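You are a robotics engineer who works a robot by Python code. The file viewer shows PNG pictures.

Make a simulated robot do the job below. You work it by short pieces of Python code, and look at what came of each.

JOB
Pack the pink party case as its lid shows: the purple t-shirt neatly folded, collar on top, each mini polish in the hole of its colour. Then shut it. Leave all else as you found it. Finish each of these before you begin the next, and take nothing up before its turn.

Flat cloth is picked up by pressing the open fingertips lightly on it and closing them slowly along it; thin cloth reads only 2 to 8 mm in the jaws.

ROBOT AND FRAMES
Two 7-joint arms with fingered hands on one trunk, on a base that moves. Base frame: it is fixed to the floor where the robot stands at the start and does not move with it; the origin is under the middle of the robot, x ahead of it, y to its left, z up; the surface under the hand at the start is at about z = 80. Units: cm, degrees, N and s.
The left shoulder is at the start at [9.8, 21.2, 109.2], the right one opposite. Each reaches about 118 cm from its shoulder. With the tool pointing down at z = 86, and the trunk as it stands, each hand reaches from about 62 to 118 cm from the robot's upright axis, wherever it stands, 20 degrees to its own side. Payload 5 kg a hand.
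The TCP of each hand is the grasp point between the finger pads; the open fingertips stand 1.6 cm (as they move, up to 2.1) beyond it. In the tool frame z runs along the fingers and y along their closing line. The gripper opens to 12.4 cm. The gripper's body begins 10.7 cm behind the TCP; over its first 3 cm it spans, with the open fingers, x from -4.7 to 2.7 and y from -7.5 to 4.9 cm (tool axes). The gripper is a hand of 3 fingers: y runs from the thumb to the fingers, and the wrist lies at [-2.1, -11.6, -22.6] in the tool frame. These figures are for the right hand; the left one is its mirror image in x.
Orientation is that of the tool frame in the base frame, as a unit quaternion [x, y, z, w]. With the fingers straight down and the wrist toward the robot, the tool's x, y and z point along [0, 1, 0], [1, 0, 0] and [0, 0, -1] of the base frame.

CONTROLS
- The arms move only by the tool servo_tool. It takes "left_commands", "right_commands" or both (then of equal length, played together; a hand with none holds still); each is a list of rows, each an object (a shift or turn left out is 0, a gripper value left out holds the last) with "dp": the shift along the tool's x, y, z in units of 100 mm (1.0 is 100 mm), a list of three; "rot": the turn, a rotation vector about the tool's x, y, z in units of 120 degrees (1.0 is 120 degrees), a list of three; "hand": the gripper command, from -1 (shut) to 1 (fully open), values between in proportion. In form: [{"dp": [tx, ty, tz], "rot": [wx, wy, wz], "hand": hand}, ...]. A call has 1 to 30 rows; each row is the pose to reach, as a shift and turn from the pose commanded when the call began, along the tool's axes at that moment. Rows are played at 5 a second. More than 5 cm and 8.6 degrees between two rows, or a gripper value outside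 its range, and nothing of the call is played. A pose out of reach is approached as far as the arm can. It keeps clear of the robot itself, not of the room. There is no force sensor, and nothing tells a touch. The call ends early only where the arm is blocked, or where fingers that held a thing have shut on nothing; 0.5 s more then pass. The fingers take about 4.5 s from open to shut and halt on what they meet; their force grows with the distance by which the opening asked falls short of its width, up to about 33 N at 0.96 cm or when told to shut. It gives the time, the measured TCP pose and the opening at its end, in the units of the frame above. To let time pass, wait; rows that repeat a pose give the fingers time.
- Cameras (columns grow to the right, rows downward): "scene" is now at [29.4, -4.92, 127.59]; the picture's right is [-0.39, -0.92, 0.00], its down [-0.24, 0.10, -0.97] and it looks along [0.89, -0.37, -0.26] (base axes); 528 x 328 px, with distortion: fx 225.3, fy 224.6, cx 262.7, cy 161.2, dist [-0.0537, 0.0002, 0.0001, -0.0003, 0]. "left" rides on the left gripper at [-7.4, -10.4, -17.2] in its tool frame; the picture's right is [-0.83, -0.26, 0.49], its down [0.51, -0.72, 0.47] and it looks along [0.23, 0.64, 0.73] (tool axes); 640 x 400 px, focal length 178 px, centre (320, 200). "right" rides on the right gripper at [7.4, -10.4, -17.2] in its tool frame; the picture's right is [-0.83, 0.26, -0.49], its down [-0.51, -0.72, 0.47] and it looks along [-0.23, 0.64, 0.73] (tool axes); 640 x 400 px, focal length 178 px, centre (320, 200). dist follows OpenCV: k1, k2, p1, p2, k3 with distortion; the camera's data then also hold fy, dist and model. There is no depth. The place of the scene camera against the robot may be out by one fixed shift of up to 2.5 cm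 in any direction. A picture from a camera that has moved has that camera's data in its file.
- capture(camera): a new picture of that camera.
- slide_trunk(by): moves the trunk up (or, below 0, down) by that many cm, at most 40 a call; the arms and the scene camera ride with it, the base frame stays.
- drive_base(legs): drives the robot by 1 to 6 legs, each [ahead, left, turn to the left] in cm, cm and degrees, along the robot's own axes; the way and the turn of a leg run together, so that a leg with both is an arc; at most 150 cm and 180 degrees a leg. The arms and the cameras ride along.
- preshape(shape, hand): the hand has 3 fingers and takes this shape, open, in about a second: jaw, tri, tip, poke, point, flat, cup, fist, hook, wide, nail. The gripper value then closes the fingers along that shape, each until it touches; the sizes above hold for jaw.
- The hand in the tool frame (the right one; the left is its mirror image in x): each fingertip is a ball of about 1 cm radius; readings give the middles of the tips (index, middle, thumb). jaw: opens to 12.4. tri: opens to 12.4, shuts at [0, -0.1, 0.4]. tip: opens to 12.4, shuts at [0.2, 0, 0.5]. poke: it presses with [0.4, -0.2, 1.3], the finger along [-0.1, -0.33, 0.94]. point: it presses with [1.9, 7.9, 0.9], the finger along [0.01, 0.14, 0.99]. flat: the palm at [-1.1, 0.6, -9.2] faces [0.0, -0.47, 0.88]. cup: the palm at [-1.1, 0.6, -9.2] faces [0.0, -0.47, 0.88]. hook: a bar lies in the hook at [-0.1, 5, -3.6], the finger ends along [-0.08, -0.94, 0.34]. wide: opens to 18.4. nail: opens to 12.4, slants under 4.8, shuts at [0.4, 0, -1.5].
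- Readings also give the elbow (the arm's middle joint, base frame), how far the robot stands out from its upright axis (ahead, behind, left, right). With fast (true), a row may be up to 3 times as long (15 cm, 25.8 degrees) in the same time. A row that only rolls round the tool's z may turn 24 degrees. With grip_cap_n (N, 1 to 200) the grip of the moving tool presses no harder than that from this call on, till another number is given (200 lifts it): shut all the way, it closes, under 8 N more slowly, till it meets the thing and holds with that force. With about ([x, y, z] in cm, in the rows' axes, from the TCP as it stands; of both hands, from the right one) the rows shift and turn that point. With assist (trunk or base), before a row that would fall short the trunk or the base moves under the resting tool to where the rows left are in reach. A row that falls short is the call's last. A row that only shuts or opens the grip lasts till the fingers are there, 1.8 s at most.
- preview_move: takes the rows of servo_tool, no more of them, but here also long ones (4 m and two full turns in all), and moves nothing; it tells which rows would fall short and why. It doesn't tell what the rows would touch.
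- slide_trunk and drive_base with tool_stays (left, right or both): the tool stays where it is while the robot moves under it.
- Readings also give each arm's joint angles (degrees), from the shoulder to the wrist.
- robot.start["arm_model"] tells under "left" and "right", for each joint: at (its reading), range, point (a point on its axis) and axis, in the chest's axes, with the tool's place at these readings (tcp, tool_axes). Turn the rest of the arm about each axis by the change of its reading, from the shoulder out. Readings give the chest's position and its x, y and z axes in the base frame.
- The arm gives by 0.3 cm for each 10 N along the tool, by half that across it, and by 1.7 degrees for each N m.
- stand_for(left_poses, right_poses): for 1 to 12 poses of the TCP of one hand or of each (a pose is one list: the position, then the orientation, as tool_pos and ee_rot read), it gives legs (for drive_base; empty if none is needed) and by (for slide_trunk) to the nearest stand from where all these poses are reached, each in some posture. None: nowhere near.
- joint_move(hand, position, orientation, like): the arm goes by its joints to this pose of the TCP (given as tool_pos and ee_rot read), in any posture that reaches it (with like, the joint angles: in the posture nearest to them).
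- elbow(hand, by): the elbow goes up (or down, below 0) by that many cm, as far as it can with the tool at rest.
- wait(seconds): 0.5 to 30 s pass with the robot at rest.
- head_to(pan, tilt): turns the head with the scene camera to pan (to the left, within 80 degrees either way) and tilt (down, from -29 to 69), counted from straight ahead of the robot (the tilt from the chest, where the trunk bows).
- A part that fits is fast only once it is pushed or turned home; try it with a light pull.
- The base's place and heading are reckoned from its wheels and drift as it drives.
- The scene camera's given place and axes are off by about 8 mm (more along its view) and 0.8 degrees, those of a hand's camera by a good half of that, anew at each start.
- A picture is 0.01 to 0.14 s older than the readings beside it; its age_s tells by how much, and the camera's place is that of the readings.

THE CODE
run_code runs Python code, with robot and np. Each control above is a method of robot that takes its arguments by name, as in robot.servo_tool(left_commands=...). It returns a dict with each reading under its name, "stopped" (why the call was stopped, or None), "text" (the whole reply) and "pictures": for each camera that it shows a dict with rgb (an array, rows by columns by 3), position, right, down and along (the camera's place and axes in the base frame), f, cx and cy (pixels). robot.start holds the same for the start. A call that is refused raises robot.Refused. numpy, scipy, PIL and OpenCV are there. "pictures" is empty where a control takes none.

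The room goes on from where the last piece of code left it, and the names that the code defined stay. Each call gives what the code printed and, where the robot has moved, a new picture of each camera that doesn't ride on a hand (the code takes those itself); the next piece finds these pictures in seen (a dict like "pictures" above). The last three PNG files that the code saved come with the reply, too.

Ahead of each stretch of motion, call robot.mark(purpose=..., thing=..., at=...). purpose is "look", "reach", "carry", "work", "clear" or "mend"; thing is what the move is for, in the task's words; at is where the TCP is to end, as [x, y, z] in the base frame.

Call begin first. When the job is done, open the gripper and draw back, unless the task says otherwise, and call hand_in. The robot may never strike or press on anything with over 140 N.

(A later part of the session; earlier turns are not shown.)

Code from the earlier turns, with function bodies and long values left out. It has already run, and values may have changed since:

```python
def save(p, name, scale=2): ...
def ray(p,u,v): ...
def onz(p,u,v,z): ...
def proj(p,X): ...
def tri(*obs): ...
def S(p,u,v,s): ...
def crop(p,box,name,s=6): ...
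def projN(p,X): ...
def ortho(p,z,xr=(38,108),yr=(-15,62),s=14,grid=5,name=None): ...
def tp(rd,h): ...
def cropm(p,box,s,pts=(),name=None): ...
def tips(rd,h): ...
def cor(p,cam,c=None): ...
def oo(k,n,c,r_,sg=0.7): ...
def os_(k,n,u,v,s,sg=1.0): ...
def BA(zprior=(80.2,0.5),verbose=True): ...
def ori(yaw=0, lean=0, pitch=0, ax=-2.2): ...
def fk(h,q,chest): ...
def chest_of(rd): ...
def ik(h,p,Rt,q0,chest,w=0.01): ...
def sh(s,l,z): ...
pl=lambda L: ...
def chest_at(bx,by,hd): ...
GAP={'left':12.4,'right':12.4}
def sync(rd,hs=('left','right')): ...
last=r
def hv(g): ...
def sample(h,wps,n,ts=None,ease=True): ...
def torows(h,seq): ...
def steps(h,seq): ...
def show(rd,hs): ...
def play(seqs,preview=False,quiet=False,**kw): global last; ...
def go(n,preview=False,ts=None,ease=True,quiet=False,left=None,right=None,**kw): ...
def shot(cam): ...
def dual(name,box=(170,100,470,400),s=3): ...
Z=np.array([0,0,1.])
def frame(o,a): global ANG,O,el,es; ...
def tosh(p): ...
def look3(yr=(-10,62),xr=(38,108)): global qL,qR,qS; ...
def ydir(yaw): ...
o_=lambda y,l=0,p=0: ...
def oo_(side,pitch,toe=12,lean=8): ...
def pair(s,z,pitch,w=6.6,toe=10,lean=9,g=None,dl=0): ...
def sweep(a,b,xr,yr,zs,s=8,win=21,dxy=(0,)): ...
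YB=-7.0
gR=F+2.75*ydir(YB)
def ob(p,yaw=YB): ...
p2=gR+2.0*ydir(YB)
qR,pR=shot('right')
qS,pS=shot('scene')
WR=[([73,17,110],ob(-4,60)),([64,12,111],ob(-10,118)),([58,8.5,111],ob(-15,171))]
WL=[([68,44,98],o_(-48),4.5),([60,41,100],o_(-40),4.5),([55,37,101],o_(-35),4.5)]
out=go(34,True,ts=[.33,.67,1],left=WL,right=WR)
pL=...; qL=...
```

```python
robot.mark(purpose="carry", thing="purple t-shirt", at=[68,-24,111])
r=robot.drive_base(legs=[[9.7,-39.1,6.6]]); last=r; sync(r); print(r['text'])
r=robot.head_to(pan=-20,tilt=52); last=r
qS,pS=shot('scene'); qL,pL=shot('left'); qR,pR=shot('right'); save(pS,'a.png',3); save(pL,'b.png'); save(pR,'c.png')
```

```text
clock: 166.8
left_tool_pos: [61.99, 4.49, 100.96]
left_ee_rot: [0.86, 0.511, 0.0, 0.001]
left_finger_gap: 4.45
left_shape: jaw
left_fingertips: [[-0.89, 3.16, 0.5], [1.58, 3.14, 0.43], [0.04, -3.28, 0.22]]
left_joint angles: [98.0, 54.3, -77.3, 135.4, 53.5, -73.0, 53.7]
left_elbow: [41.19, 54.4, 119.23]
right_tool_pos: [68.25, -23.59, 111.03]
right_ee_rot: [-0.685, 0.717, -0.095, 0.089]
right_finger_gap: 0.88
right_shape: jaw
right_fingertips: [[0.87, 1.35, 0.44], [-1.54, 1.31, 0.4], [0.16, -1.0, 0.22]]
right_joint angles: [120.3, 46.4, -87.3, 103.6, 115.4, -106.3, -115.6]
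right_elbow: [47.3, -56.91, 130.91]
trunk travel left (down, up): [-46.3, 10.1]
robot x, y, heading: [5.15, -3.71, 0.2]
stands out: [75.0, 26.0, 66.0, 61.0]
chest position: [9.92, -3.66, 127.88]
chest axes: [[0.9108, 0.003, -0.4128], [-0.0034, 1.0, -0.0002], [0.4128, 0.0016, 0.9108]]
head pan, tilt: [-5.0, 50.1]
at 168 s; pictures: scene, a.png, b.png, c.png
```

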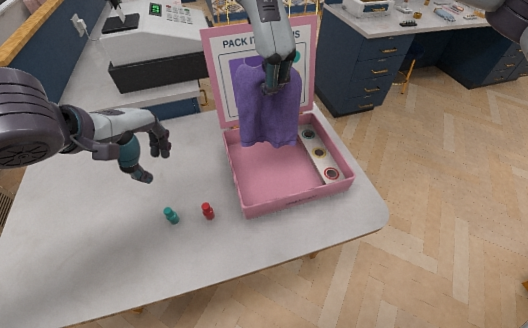

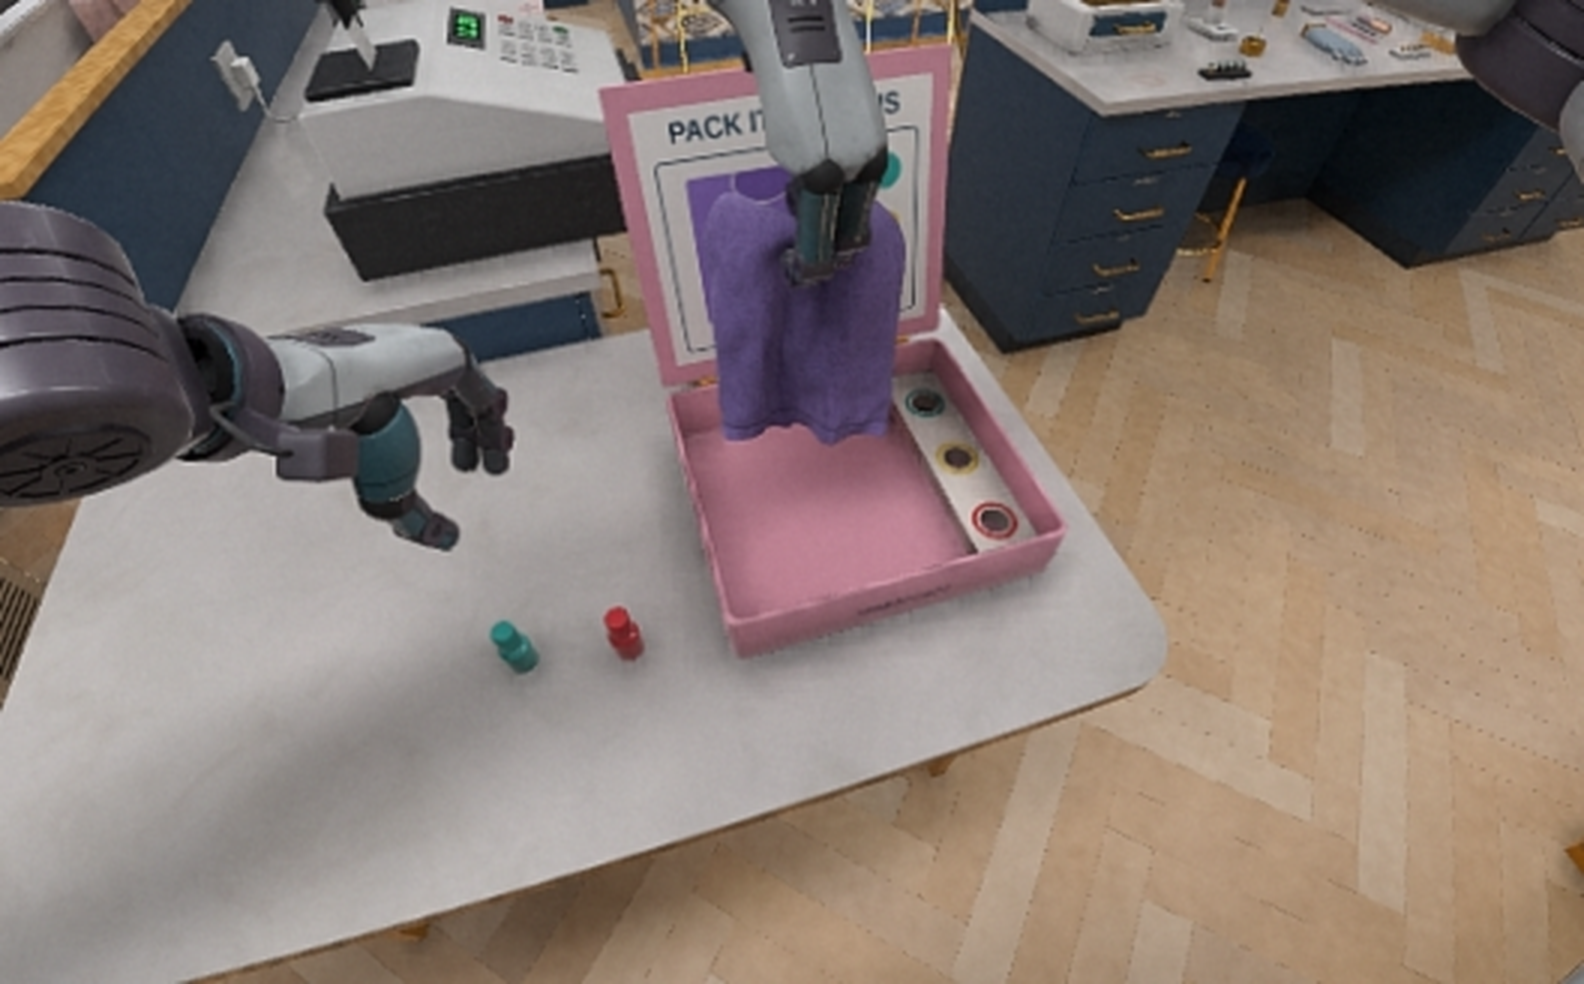

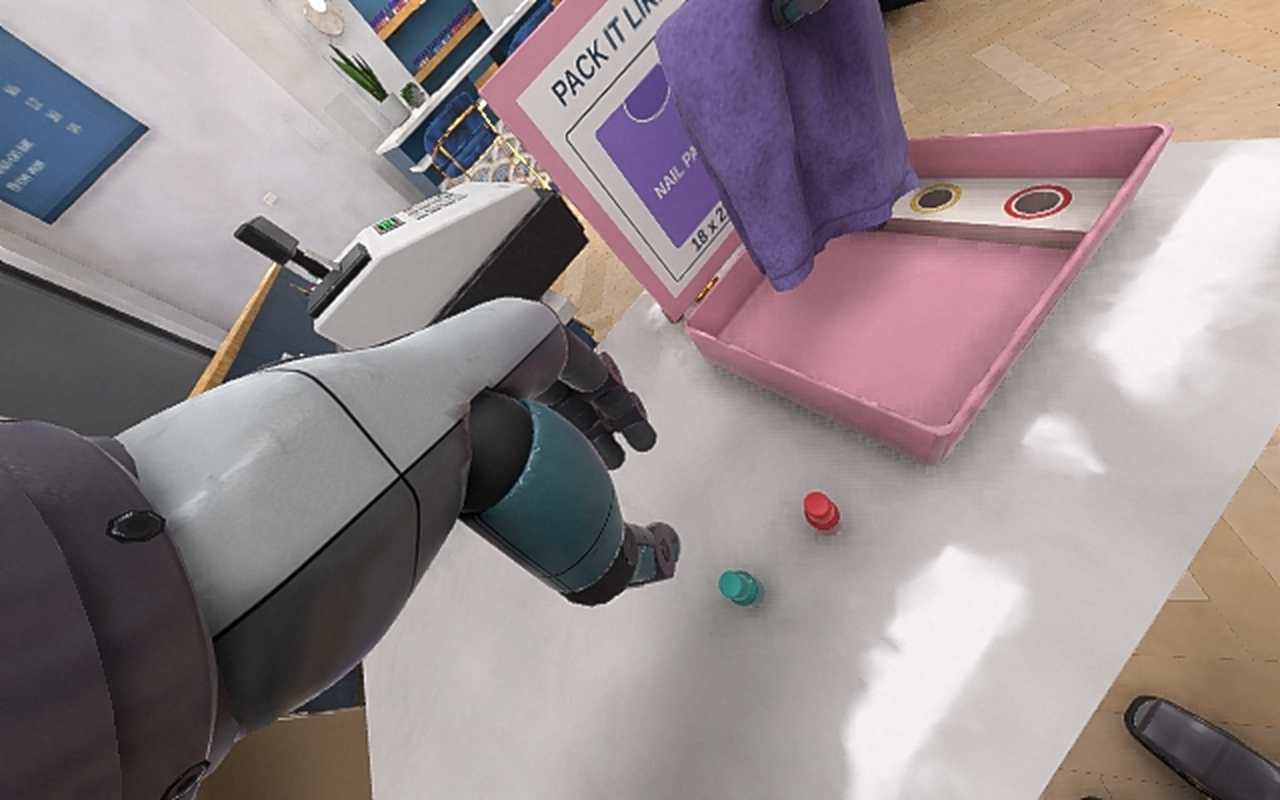

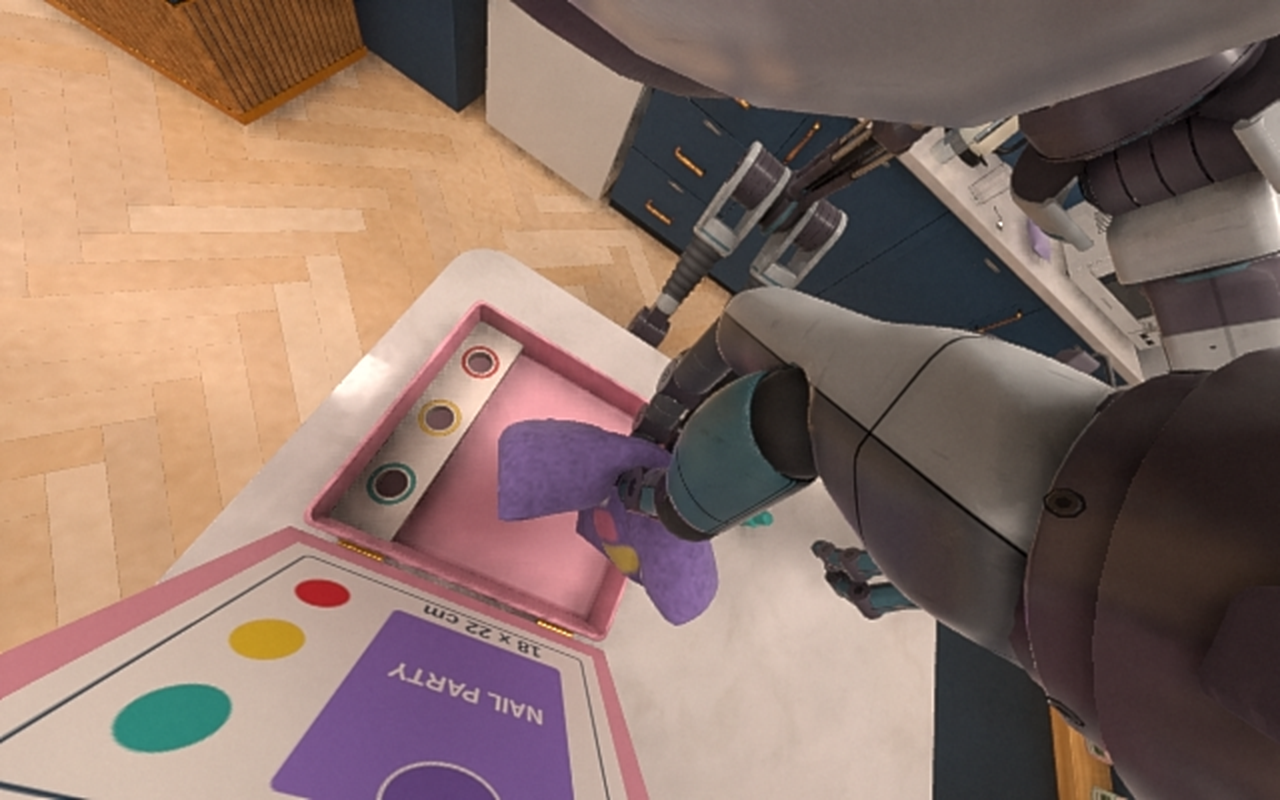

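```python
print('hR',tri(S(qS,995,520,3),S(qL,1037,201,2),S(qR,480,361,2)))
print('hY',tri(S(qS,957,457,3),S(qL,936,198,2),S(qR,439,417,2)))
print('hT',tri(S(qS,925,402,3),S(qR,391,483,2)))
print('FR',tri(S(qS,1066,528,3),S(qL,1172,126,2),S(qR,479,301,2)))
print('BR',tri(S(qS,936,338,3),S(qR,304,520,2)))
print('BL',tri(S(qS,668,396,3),S(qL,684,325,2),S(qR,604,640,2)))
print('FL',tri(S(qS,732,624,3),S(qL,945,433,2)))
print('hem L',tri(S(qS,728,438,3),S(qL,783,289,2)),'hem R',tri(S(qS,885,433,3),S(qL,918,185,2)),'hem mid',tri(S(qS,830,443,3),S(qL,880,228,2)))
print('teal',tri(S(qS,503,632,3),S(qL,733,584,2)),'red',tri(S(qS,617,617,3),S(qL,817,504,2)))
ortho(qR,80.7,xr=(48,88),yr=(-48,-5),s=22,name='a.png'); ortho(qS,87.3,xr=(48,88),yr=(-48,-5),s=22,name='b.png'); ortho(qR,87.3,xr=(48,88),yr=(-48,-5),s=22,name='c.png')
```

```text
hR (array([ 57.26, -39.61,  83.06]), [0.12, 0.12, 0.07])
hY (array([ 65.78, -39.97,  83.04]), [0.16, 0.18, 0.09])
hT (array([ 74.33, -40.3 ,  83.15]), [0.04, 0.04])
FR (array([ 51.83, -42.72,  87.33]), [0.2, 0.31, 0.14])
BR (array([ 79.64, -43.73,  87.33]), [0.07, 0.07])
BL (array([ 80.78, -12.66,  87.35]), [0.06, 0.14, 0.09])
FL (array([ 52.94, -11.46,  87.66]), [0.09, 0.09])
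hem L (array([ 67.32, -15.87,  93.71]), [0.04, 0.04]) hem R (array([ 63.17, -29.07,  93.38]), [0.19, 0.19]) hem mid (array([ 63.63, -24.02,  93.47]), [0.21, 0.21])
teal (array([59.  ,  6.67, 86.83]), [0.08, 0.08]) red (array([57.49, -2.5 , 86.22]), [0.16, 0.16])
at 168 s; pictures: a.png, b.png, c.png
```

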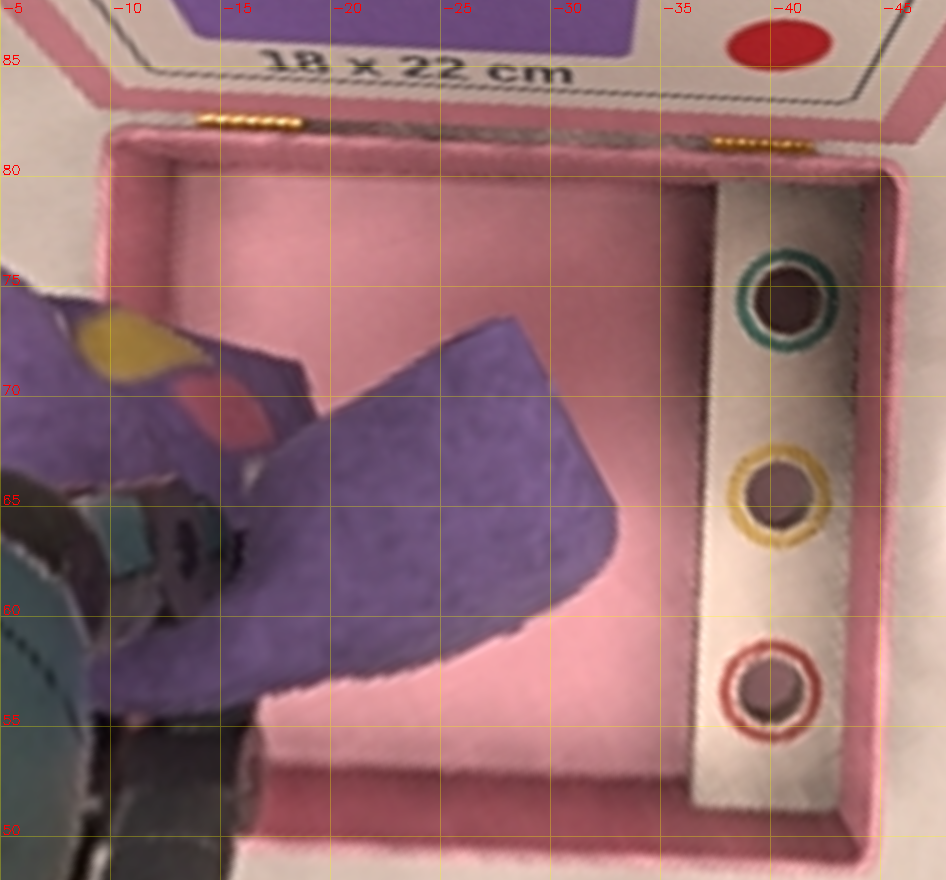

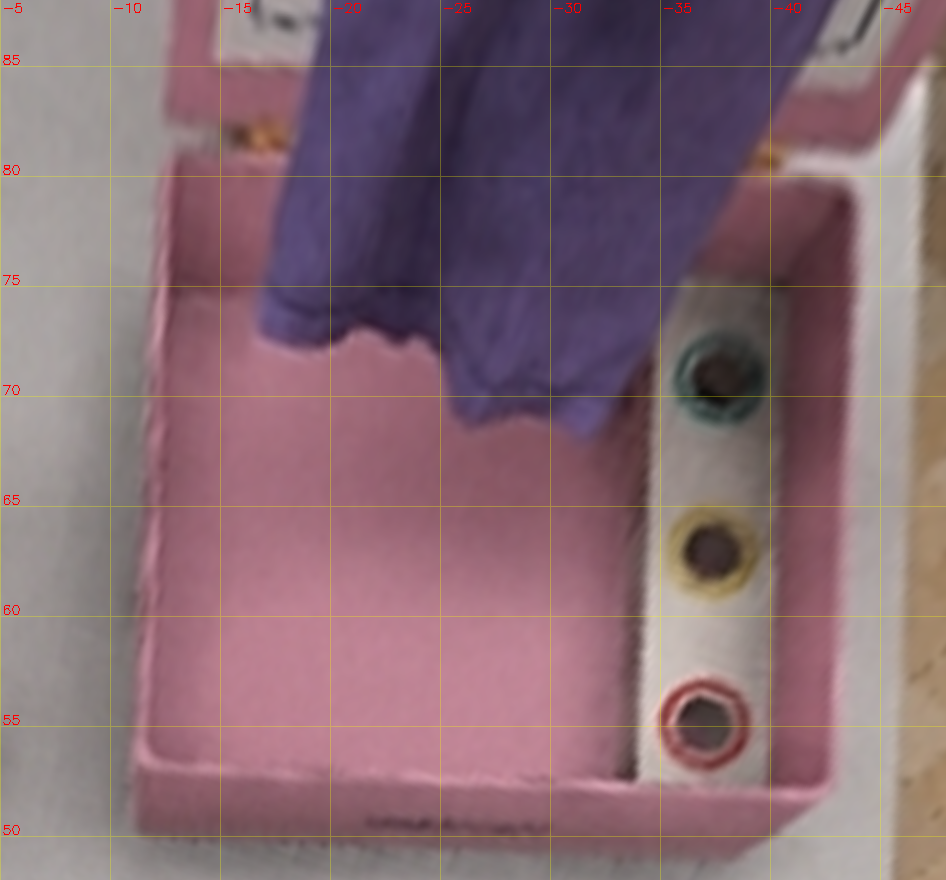

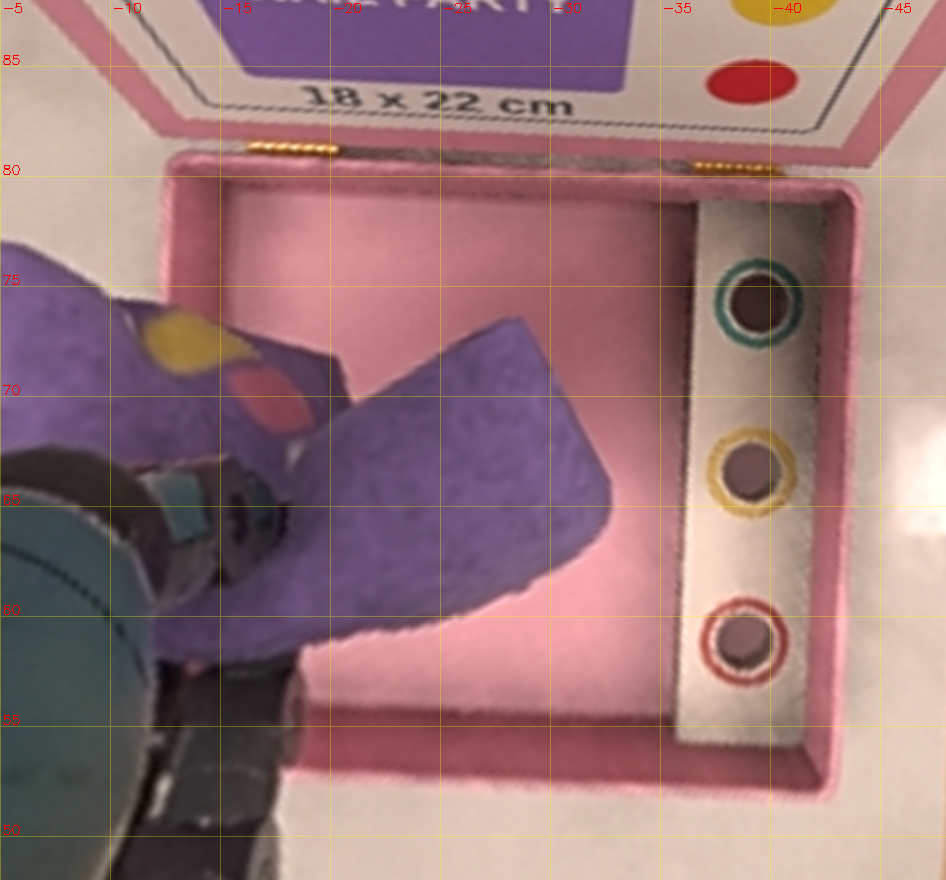

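```python
GAP['right']=0
WR=[([72.5,-24.5,105],ob(-19,181)),([76.5,-25,101.2],ob(-23,184)),([78.8,-25.1,99.3],ob(-25,185))]
WR2=[([77.8,-25,97.2],ob(-26,184)),([74,-24.8,94],ob(-29,182))]
out=go(24,True,right=WR+WR2+[([68,-24.5,90],ob(-33,180)),([62.5,-24.3,88],ob(-38,178))])
if 'every row' in out['text']:
    robot.mark(purpose="carry", thing="purple t-shirt", at=[74,-24.8,94])
    go(20,right=WR+WR2,ts=[.27,.5,.66,.78,1])
    qS,pS=shot('scene'); qL,pL=shot('left'); qR,pR=shot('right'); cropm(qS,(200,40,380,230),5,(),'a.png'); cropm(qL,(280,20,600,250),4,(),'b.png'); cropm(qR,(120,130,420,400),4,(),'c.png')
```

```text
{'right': array([2. , 1.6])}
every row is in reach
right fingertips at the last pose, as now bent (base frame): [[61.7, -25.1, 86.9], [61.8, -22.8, 86.9], [63.4, -24.6, 88.4]]
t 173.4
right pos [ 74.01 -24.8   93.97] err [ 0.01  0.   -0.03] rerr [-0.   0.   0.1] gap 0.92 tips [[0.87, 1.35, 0.44], [-1.46, 1.16, 0.47], [0.12, -1.05, 0.2]] q [109.5, 47.9, -92.8, 104.9, 91.7, -89.2, -125.0] elb [46.5, -57.79, 123.8]
at 174 s; pictures: scene, a.png, b.png, c.png
```

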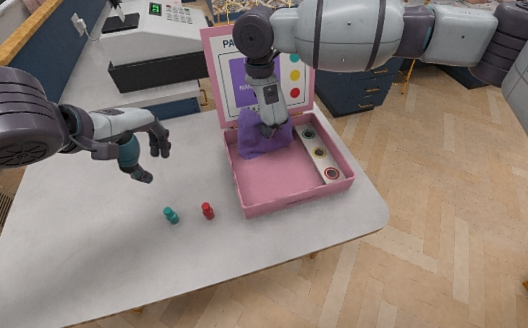

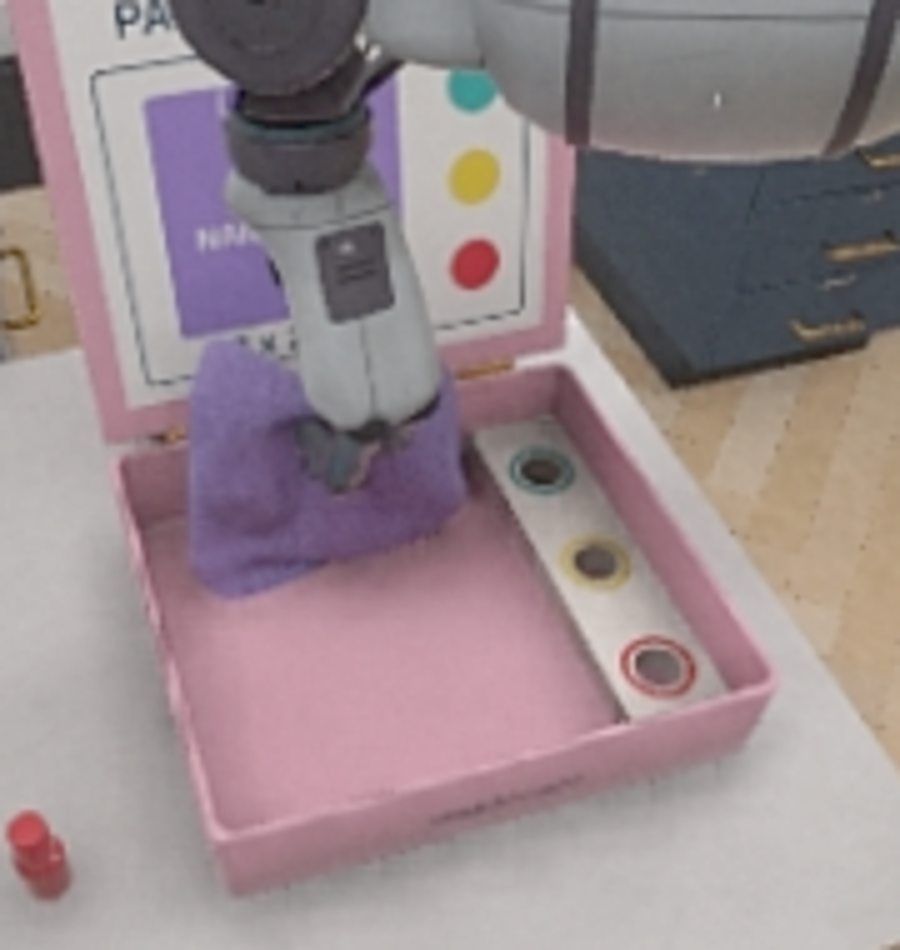

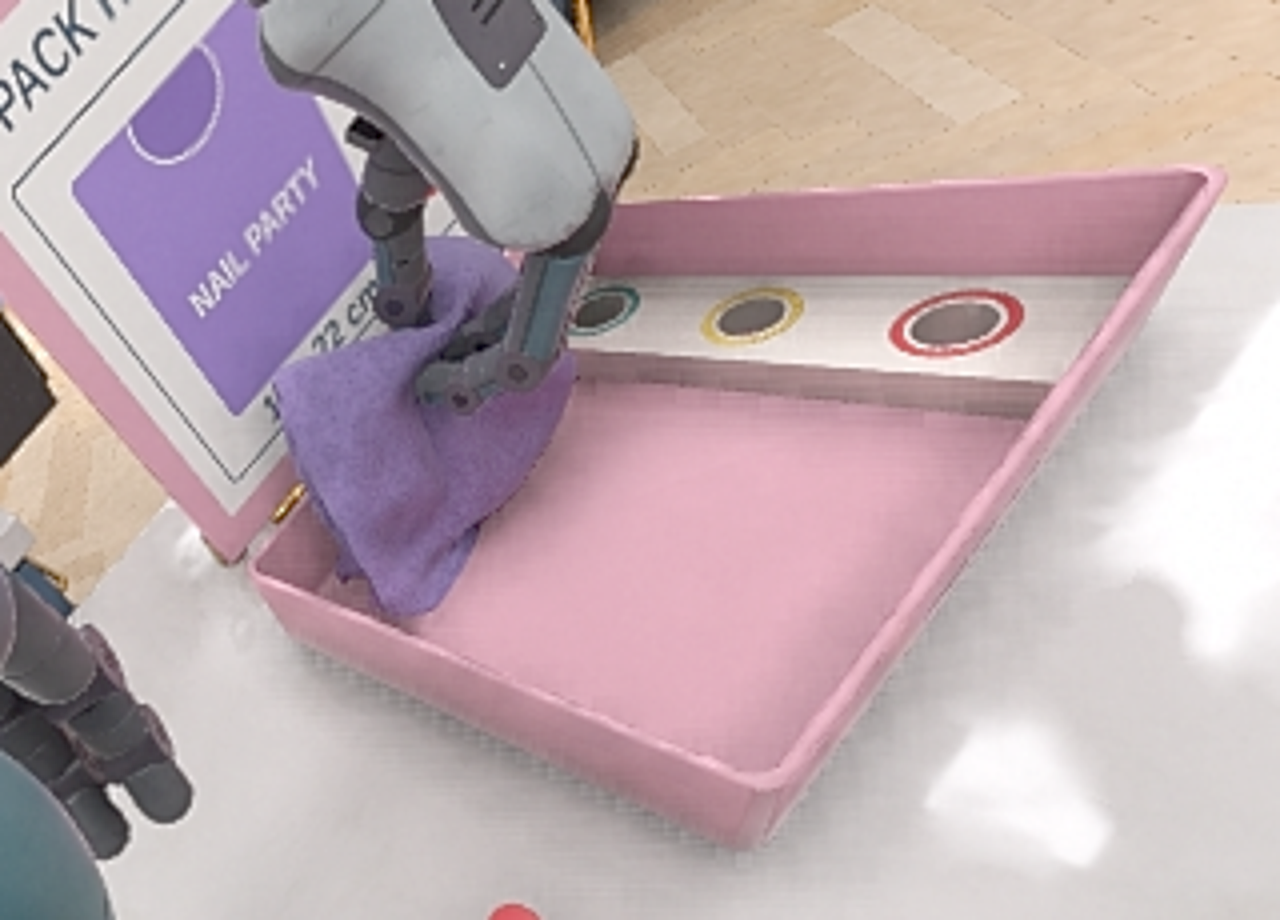

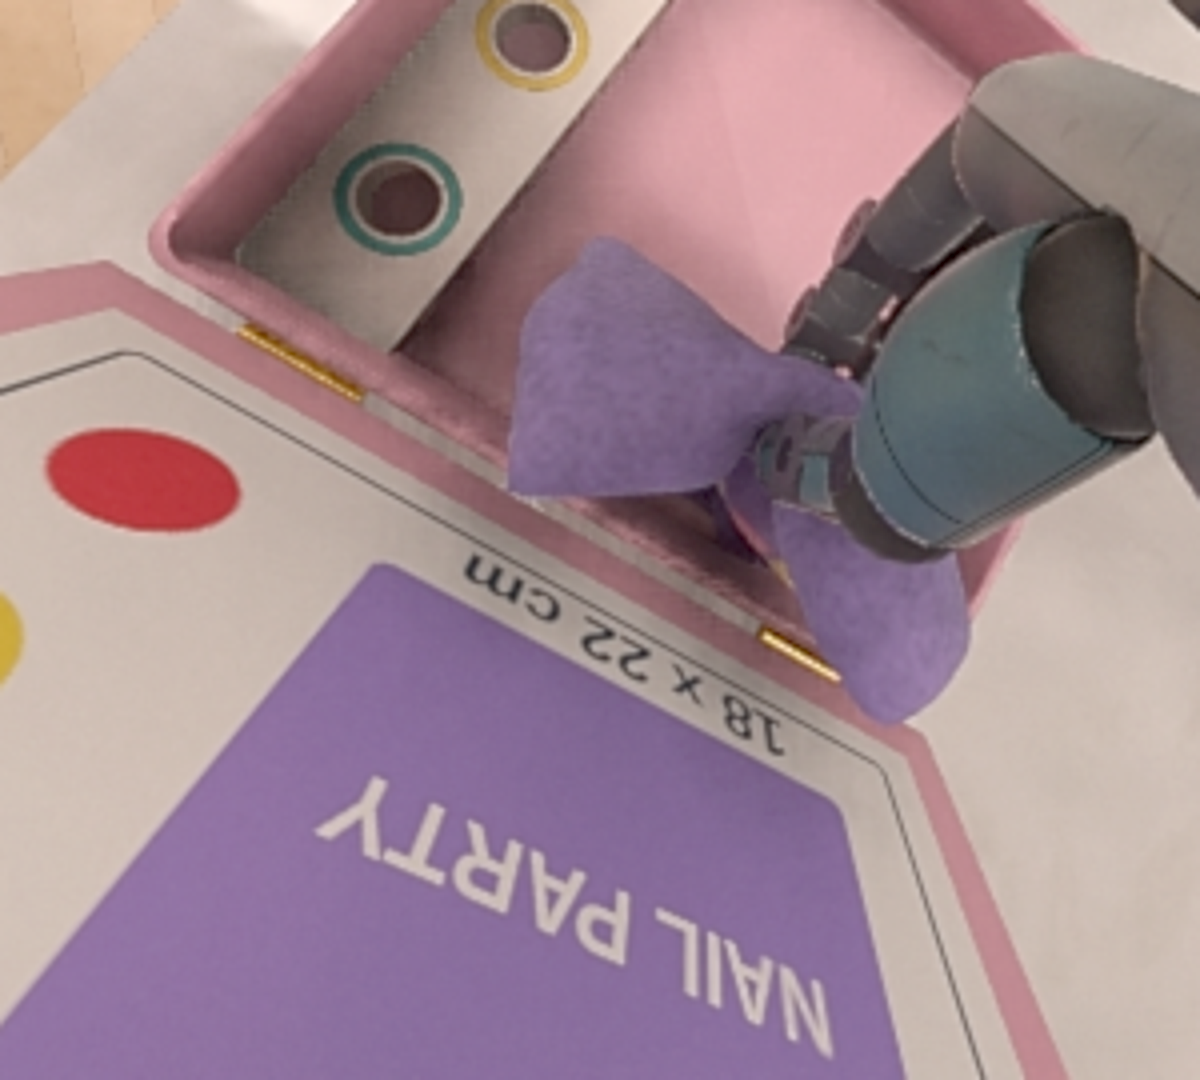

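```python
robot.mark(purpose="carry", thing="purple t-shirt", at=[62.5,-24.3,88.3])
go(14,right=[([68,-24.5,90.8],ob(-34,180)),([62.8,-24.3,88.4],ob(-39,178))])
def caselook():
    global qS,qL,qR
    qS,pS=shot('scene'); qL,pL=shot('left'); qR,pR=shot('right'); cropm(qS,(200,60,380,230),5,(),'a.png'); cropm(qL,(300,30,600,250),4,(),'b.png'); ortho(qR,83,xr=(48,88),yr=(-48,-5),s=22,name='c.png')
caselook()
```

```text
t 177.0
right pos [ 62.86 -24.34  88.44] err [ 0.06 -0.04  0.04] rerr [-0.   0.1 -0.2] gap 0.88 tips [[0.87, 1.35, 0.44], [-1.46, 1.16, 0.47], [0.12, -1.05, 0.2]] q [103.4, 55.8, -96.8, 126.2, 73.7, -80.5, -105.4] elb [41.09, -62.29, 120.99]
at 178 s; pictures: scene, a.png, b.png, c.png
```

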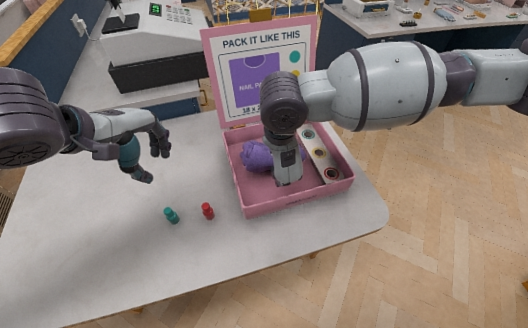

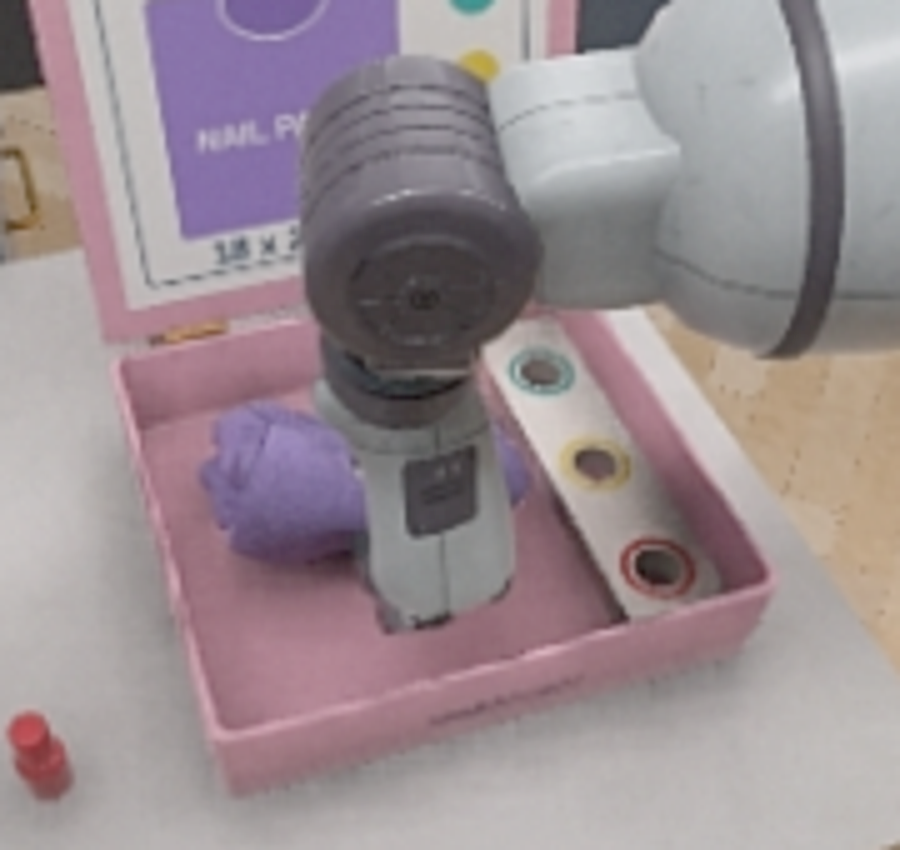

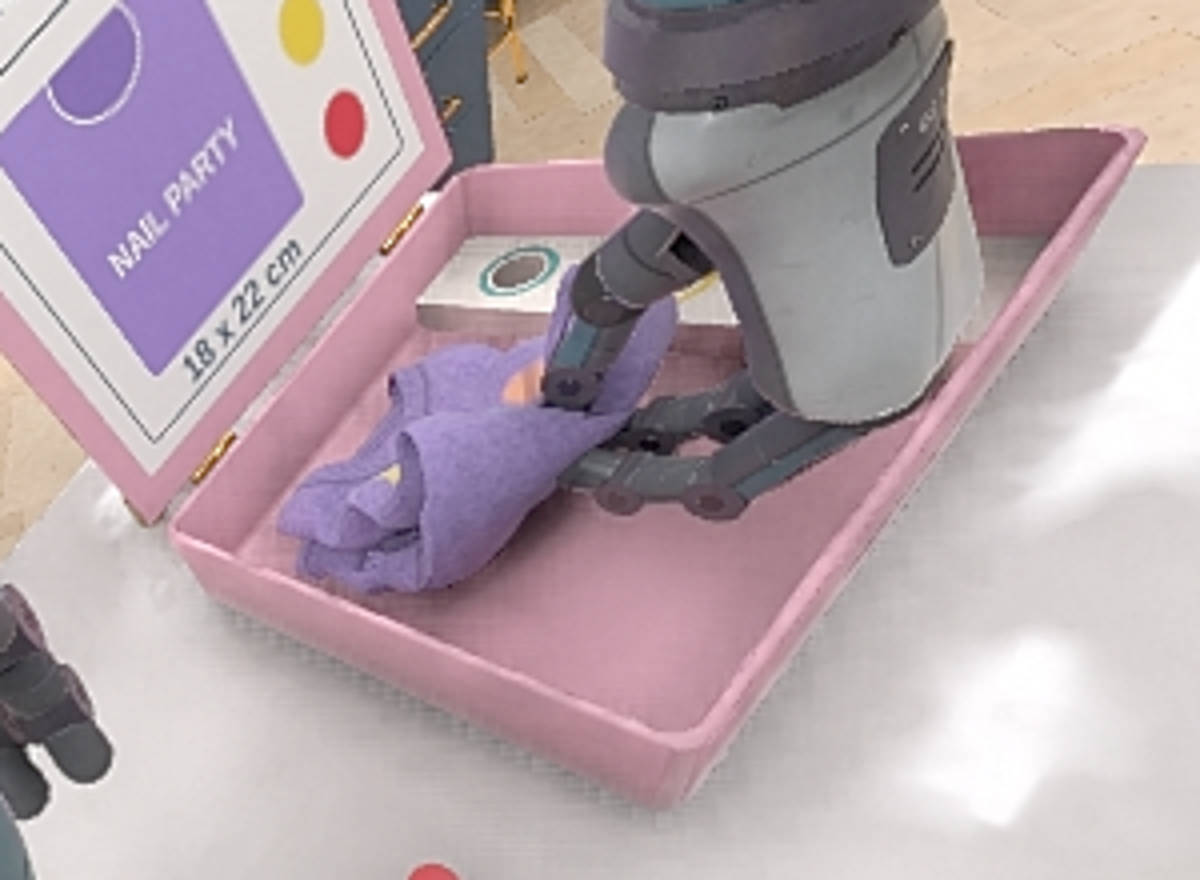

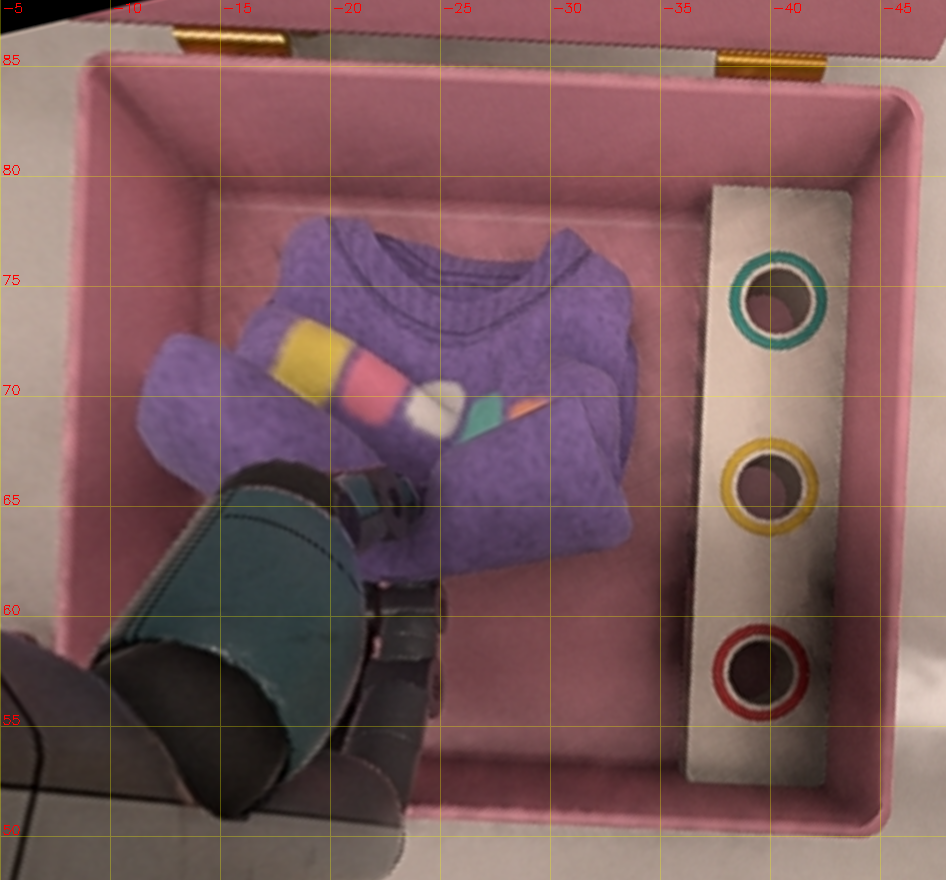

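```python
robot.mark(purpose="clear", thing="purple t-shirt", at=[60,-27,97])
WR=[([61.8,-24.3,88.7],ob(-42,178),0),([61.6,-24.3,89.4],ob(-42,178),4),([58.5,-24.2,91],ob(-36,178),4),([59,-27,97],ob(-15,150),2.5)]
out=go(22,True,ts=[.1,.42,.62,1],ease=False,right=WR)
if 'every row' in out['text']:
    go(22,ts=[.1,.42,.62,1],ease=False,right=WR); caselook()
```

```text
{'right': array([1.1, 4.2])}
every row is in reach
right fingertips at the last pose, as now bent (base frame): [[57.6, -27.1, 96.3], [58.9, -25.2, 96.3], [59.9, -27.7, 97.1]]
t 183.6
right pos [ 59.03 -27.04  96.95] err [ 0.03 -0.04 -0.05] rerr [ 0.1 -0.3  0.1] gap 2.69 tips [[0.84, 2.02, 0.39], [-1.62, 2.26, 0.38], [0.02, -2.17, 0.27]] q [107.6, 59.5, -88.7, 118.8, 106.5, -87.8, -91.3] elb [39.22, -64.11, 123.91]
at 184 s; pictures: scene, a.png, b.png, c.png
```

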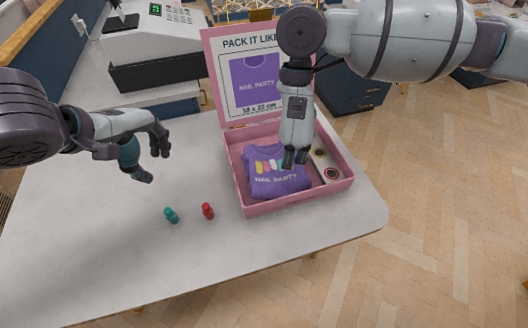

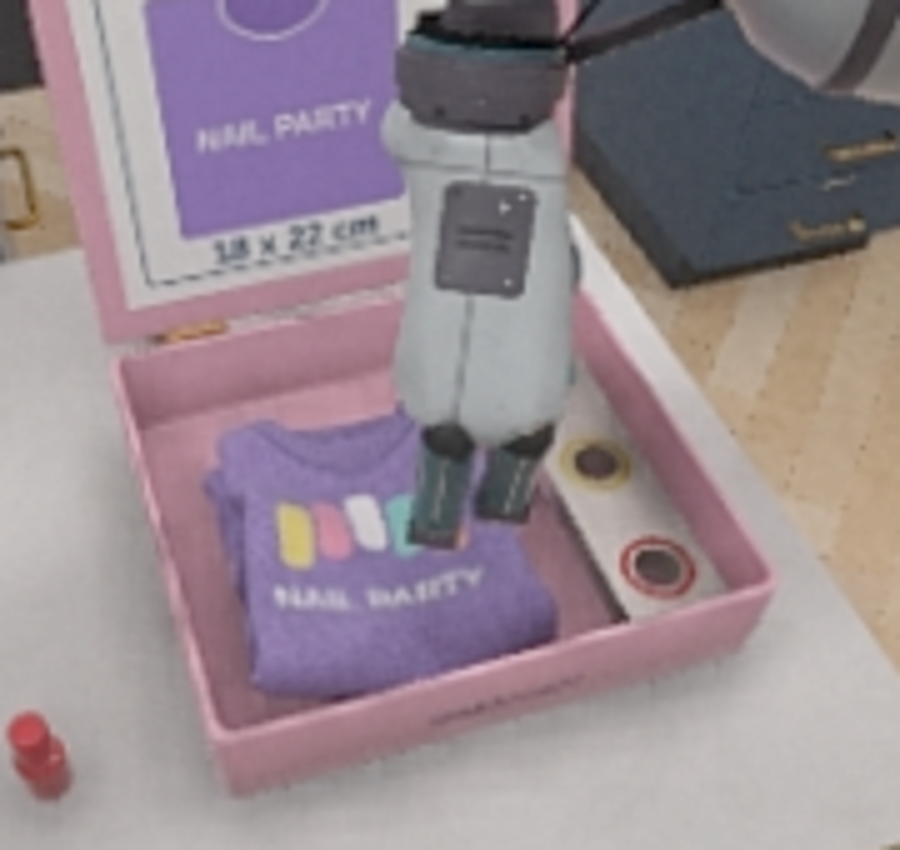

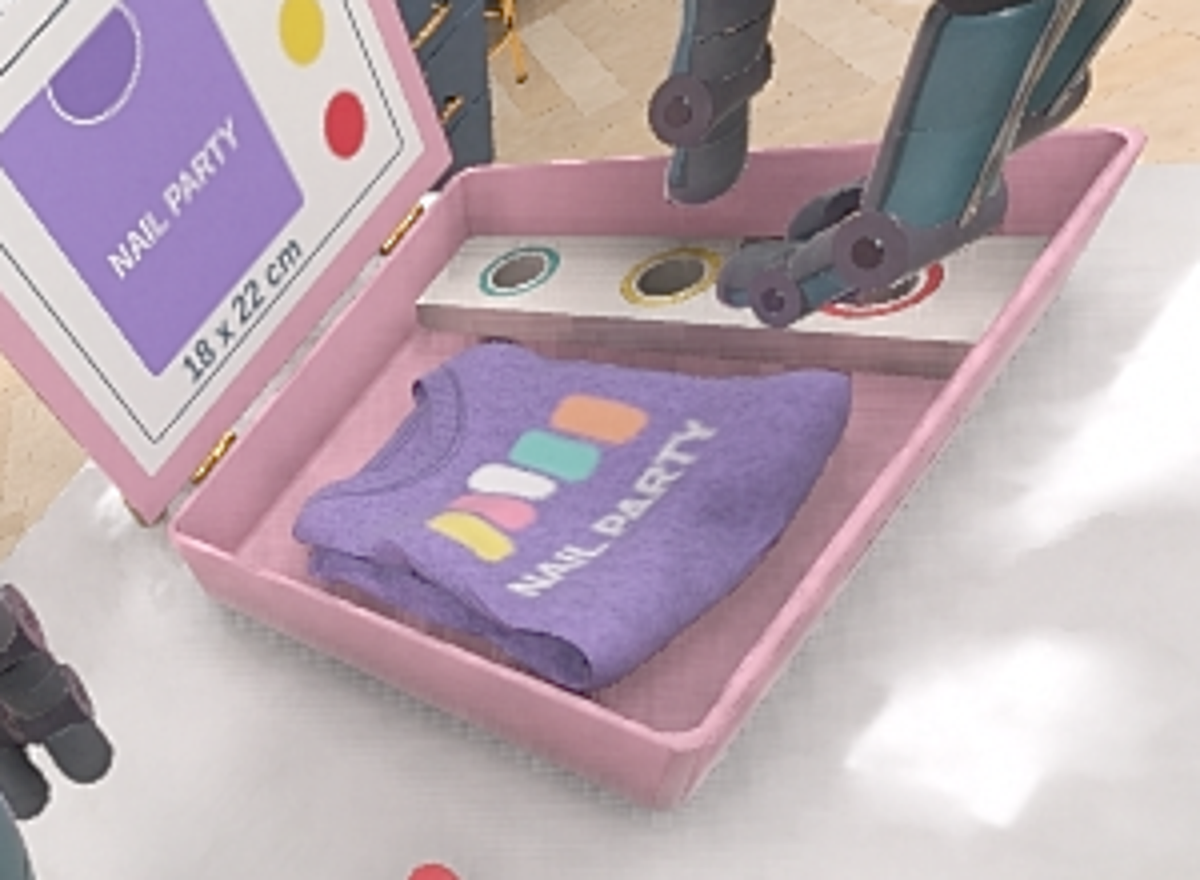

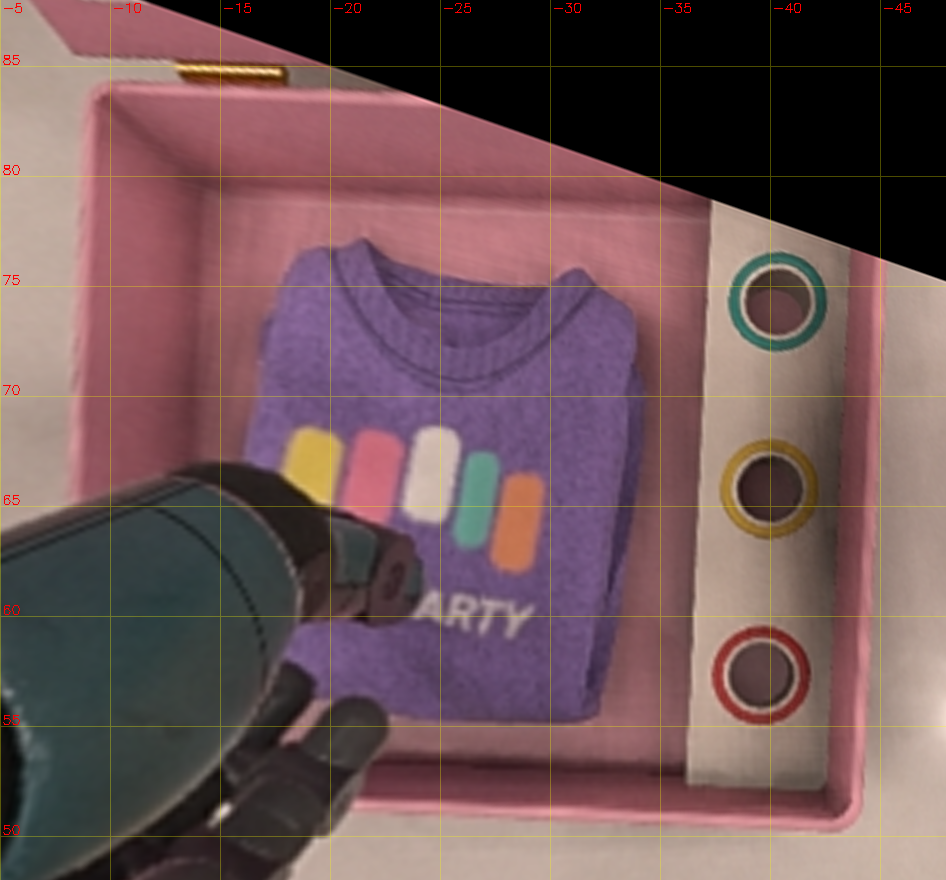

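```python
def cl(u,v): return (qL,300+(u+.5)/4-.5,30+(v+.5)/4-.5)
def cs(u,v): return (qS,200+(u+.5)/5-.5,60+(v+.5)/5-.5)
def cr(c,r_): return (qR,*proj(qR,[88-r_/22,-5-c/22,83]))
print('white',tri(cl(498,481),cs(367,521),cr(432,476)))
print('pink',tri(cl(493,513),cs(333,531),cr(372,478)))
print('yellow',tri(cl(472,537),cs(296,537),cr(312,470)))
print('green',tri(cl(557,453),cr(477,501)))
print('orange',tri(cl(600,419),cr(518,523)))
print('Y',tri(cl(702,430),cs(476,578),cr(523,620)))
print('neckL',tri(cl(303,503),cs(258,421),cr(362,240)),'neckR',tri(cl(414,382),cr(578,269)))
print('near R',tri(cl(848,378),cs(553,603),cr(582,715)),'near L',tri(cl(595,660),cs(253,672)))
ortho(qS,83,xr=(48,88),yr=(-48,-5),s=22,name='a.png'); ortho(qL,83,xr=(48,88),yr=(-48,-5),s=22,name='b.png')
```

```text
white (array([ 66.65, -24.51,  82.79]), [0.32, 0.07, 0.25])
pink (array([ 66.09, -22.1 ,  83.34]), [0.18, 0.09, 0.12])
yellow (array([ 66.1 , -19.8 ,  83.98]), [0.32, 0.04, 0.34])
green (array([ 65.13, -26.74,  83.12]), [0.08, 0.08])
orange (array([ 64.03, -28.75,  83.79]), [0.09, 0.09])
Y (array([ 59.75, -28.84,  83.75]), [0.2, 0.2, 0.12])
neckL (array([ 77.87, -20.87,  81.55]), [0.12, 0.16, 0.07]) neckR (array([ 76.09, -31.17,  82.31]), [0.01, 0.01])
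near R (array([ 55.79, -31.6 ,  85.07]), [0.25, 0.29, 0.14]) near L (array([ 57.34, -14.46,  85.57]), [0.05, 0.05])
at 184 s; pictures: a.png, b.png
```

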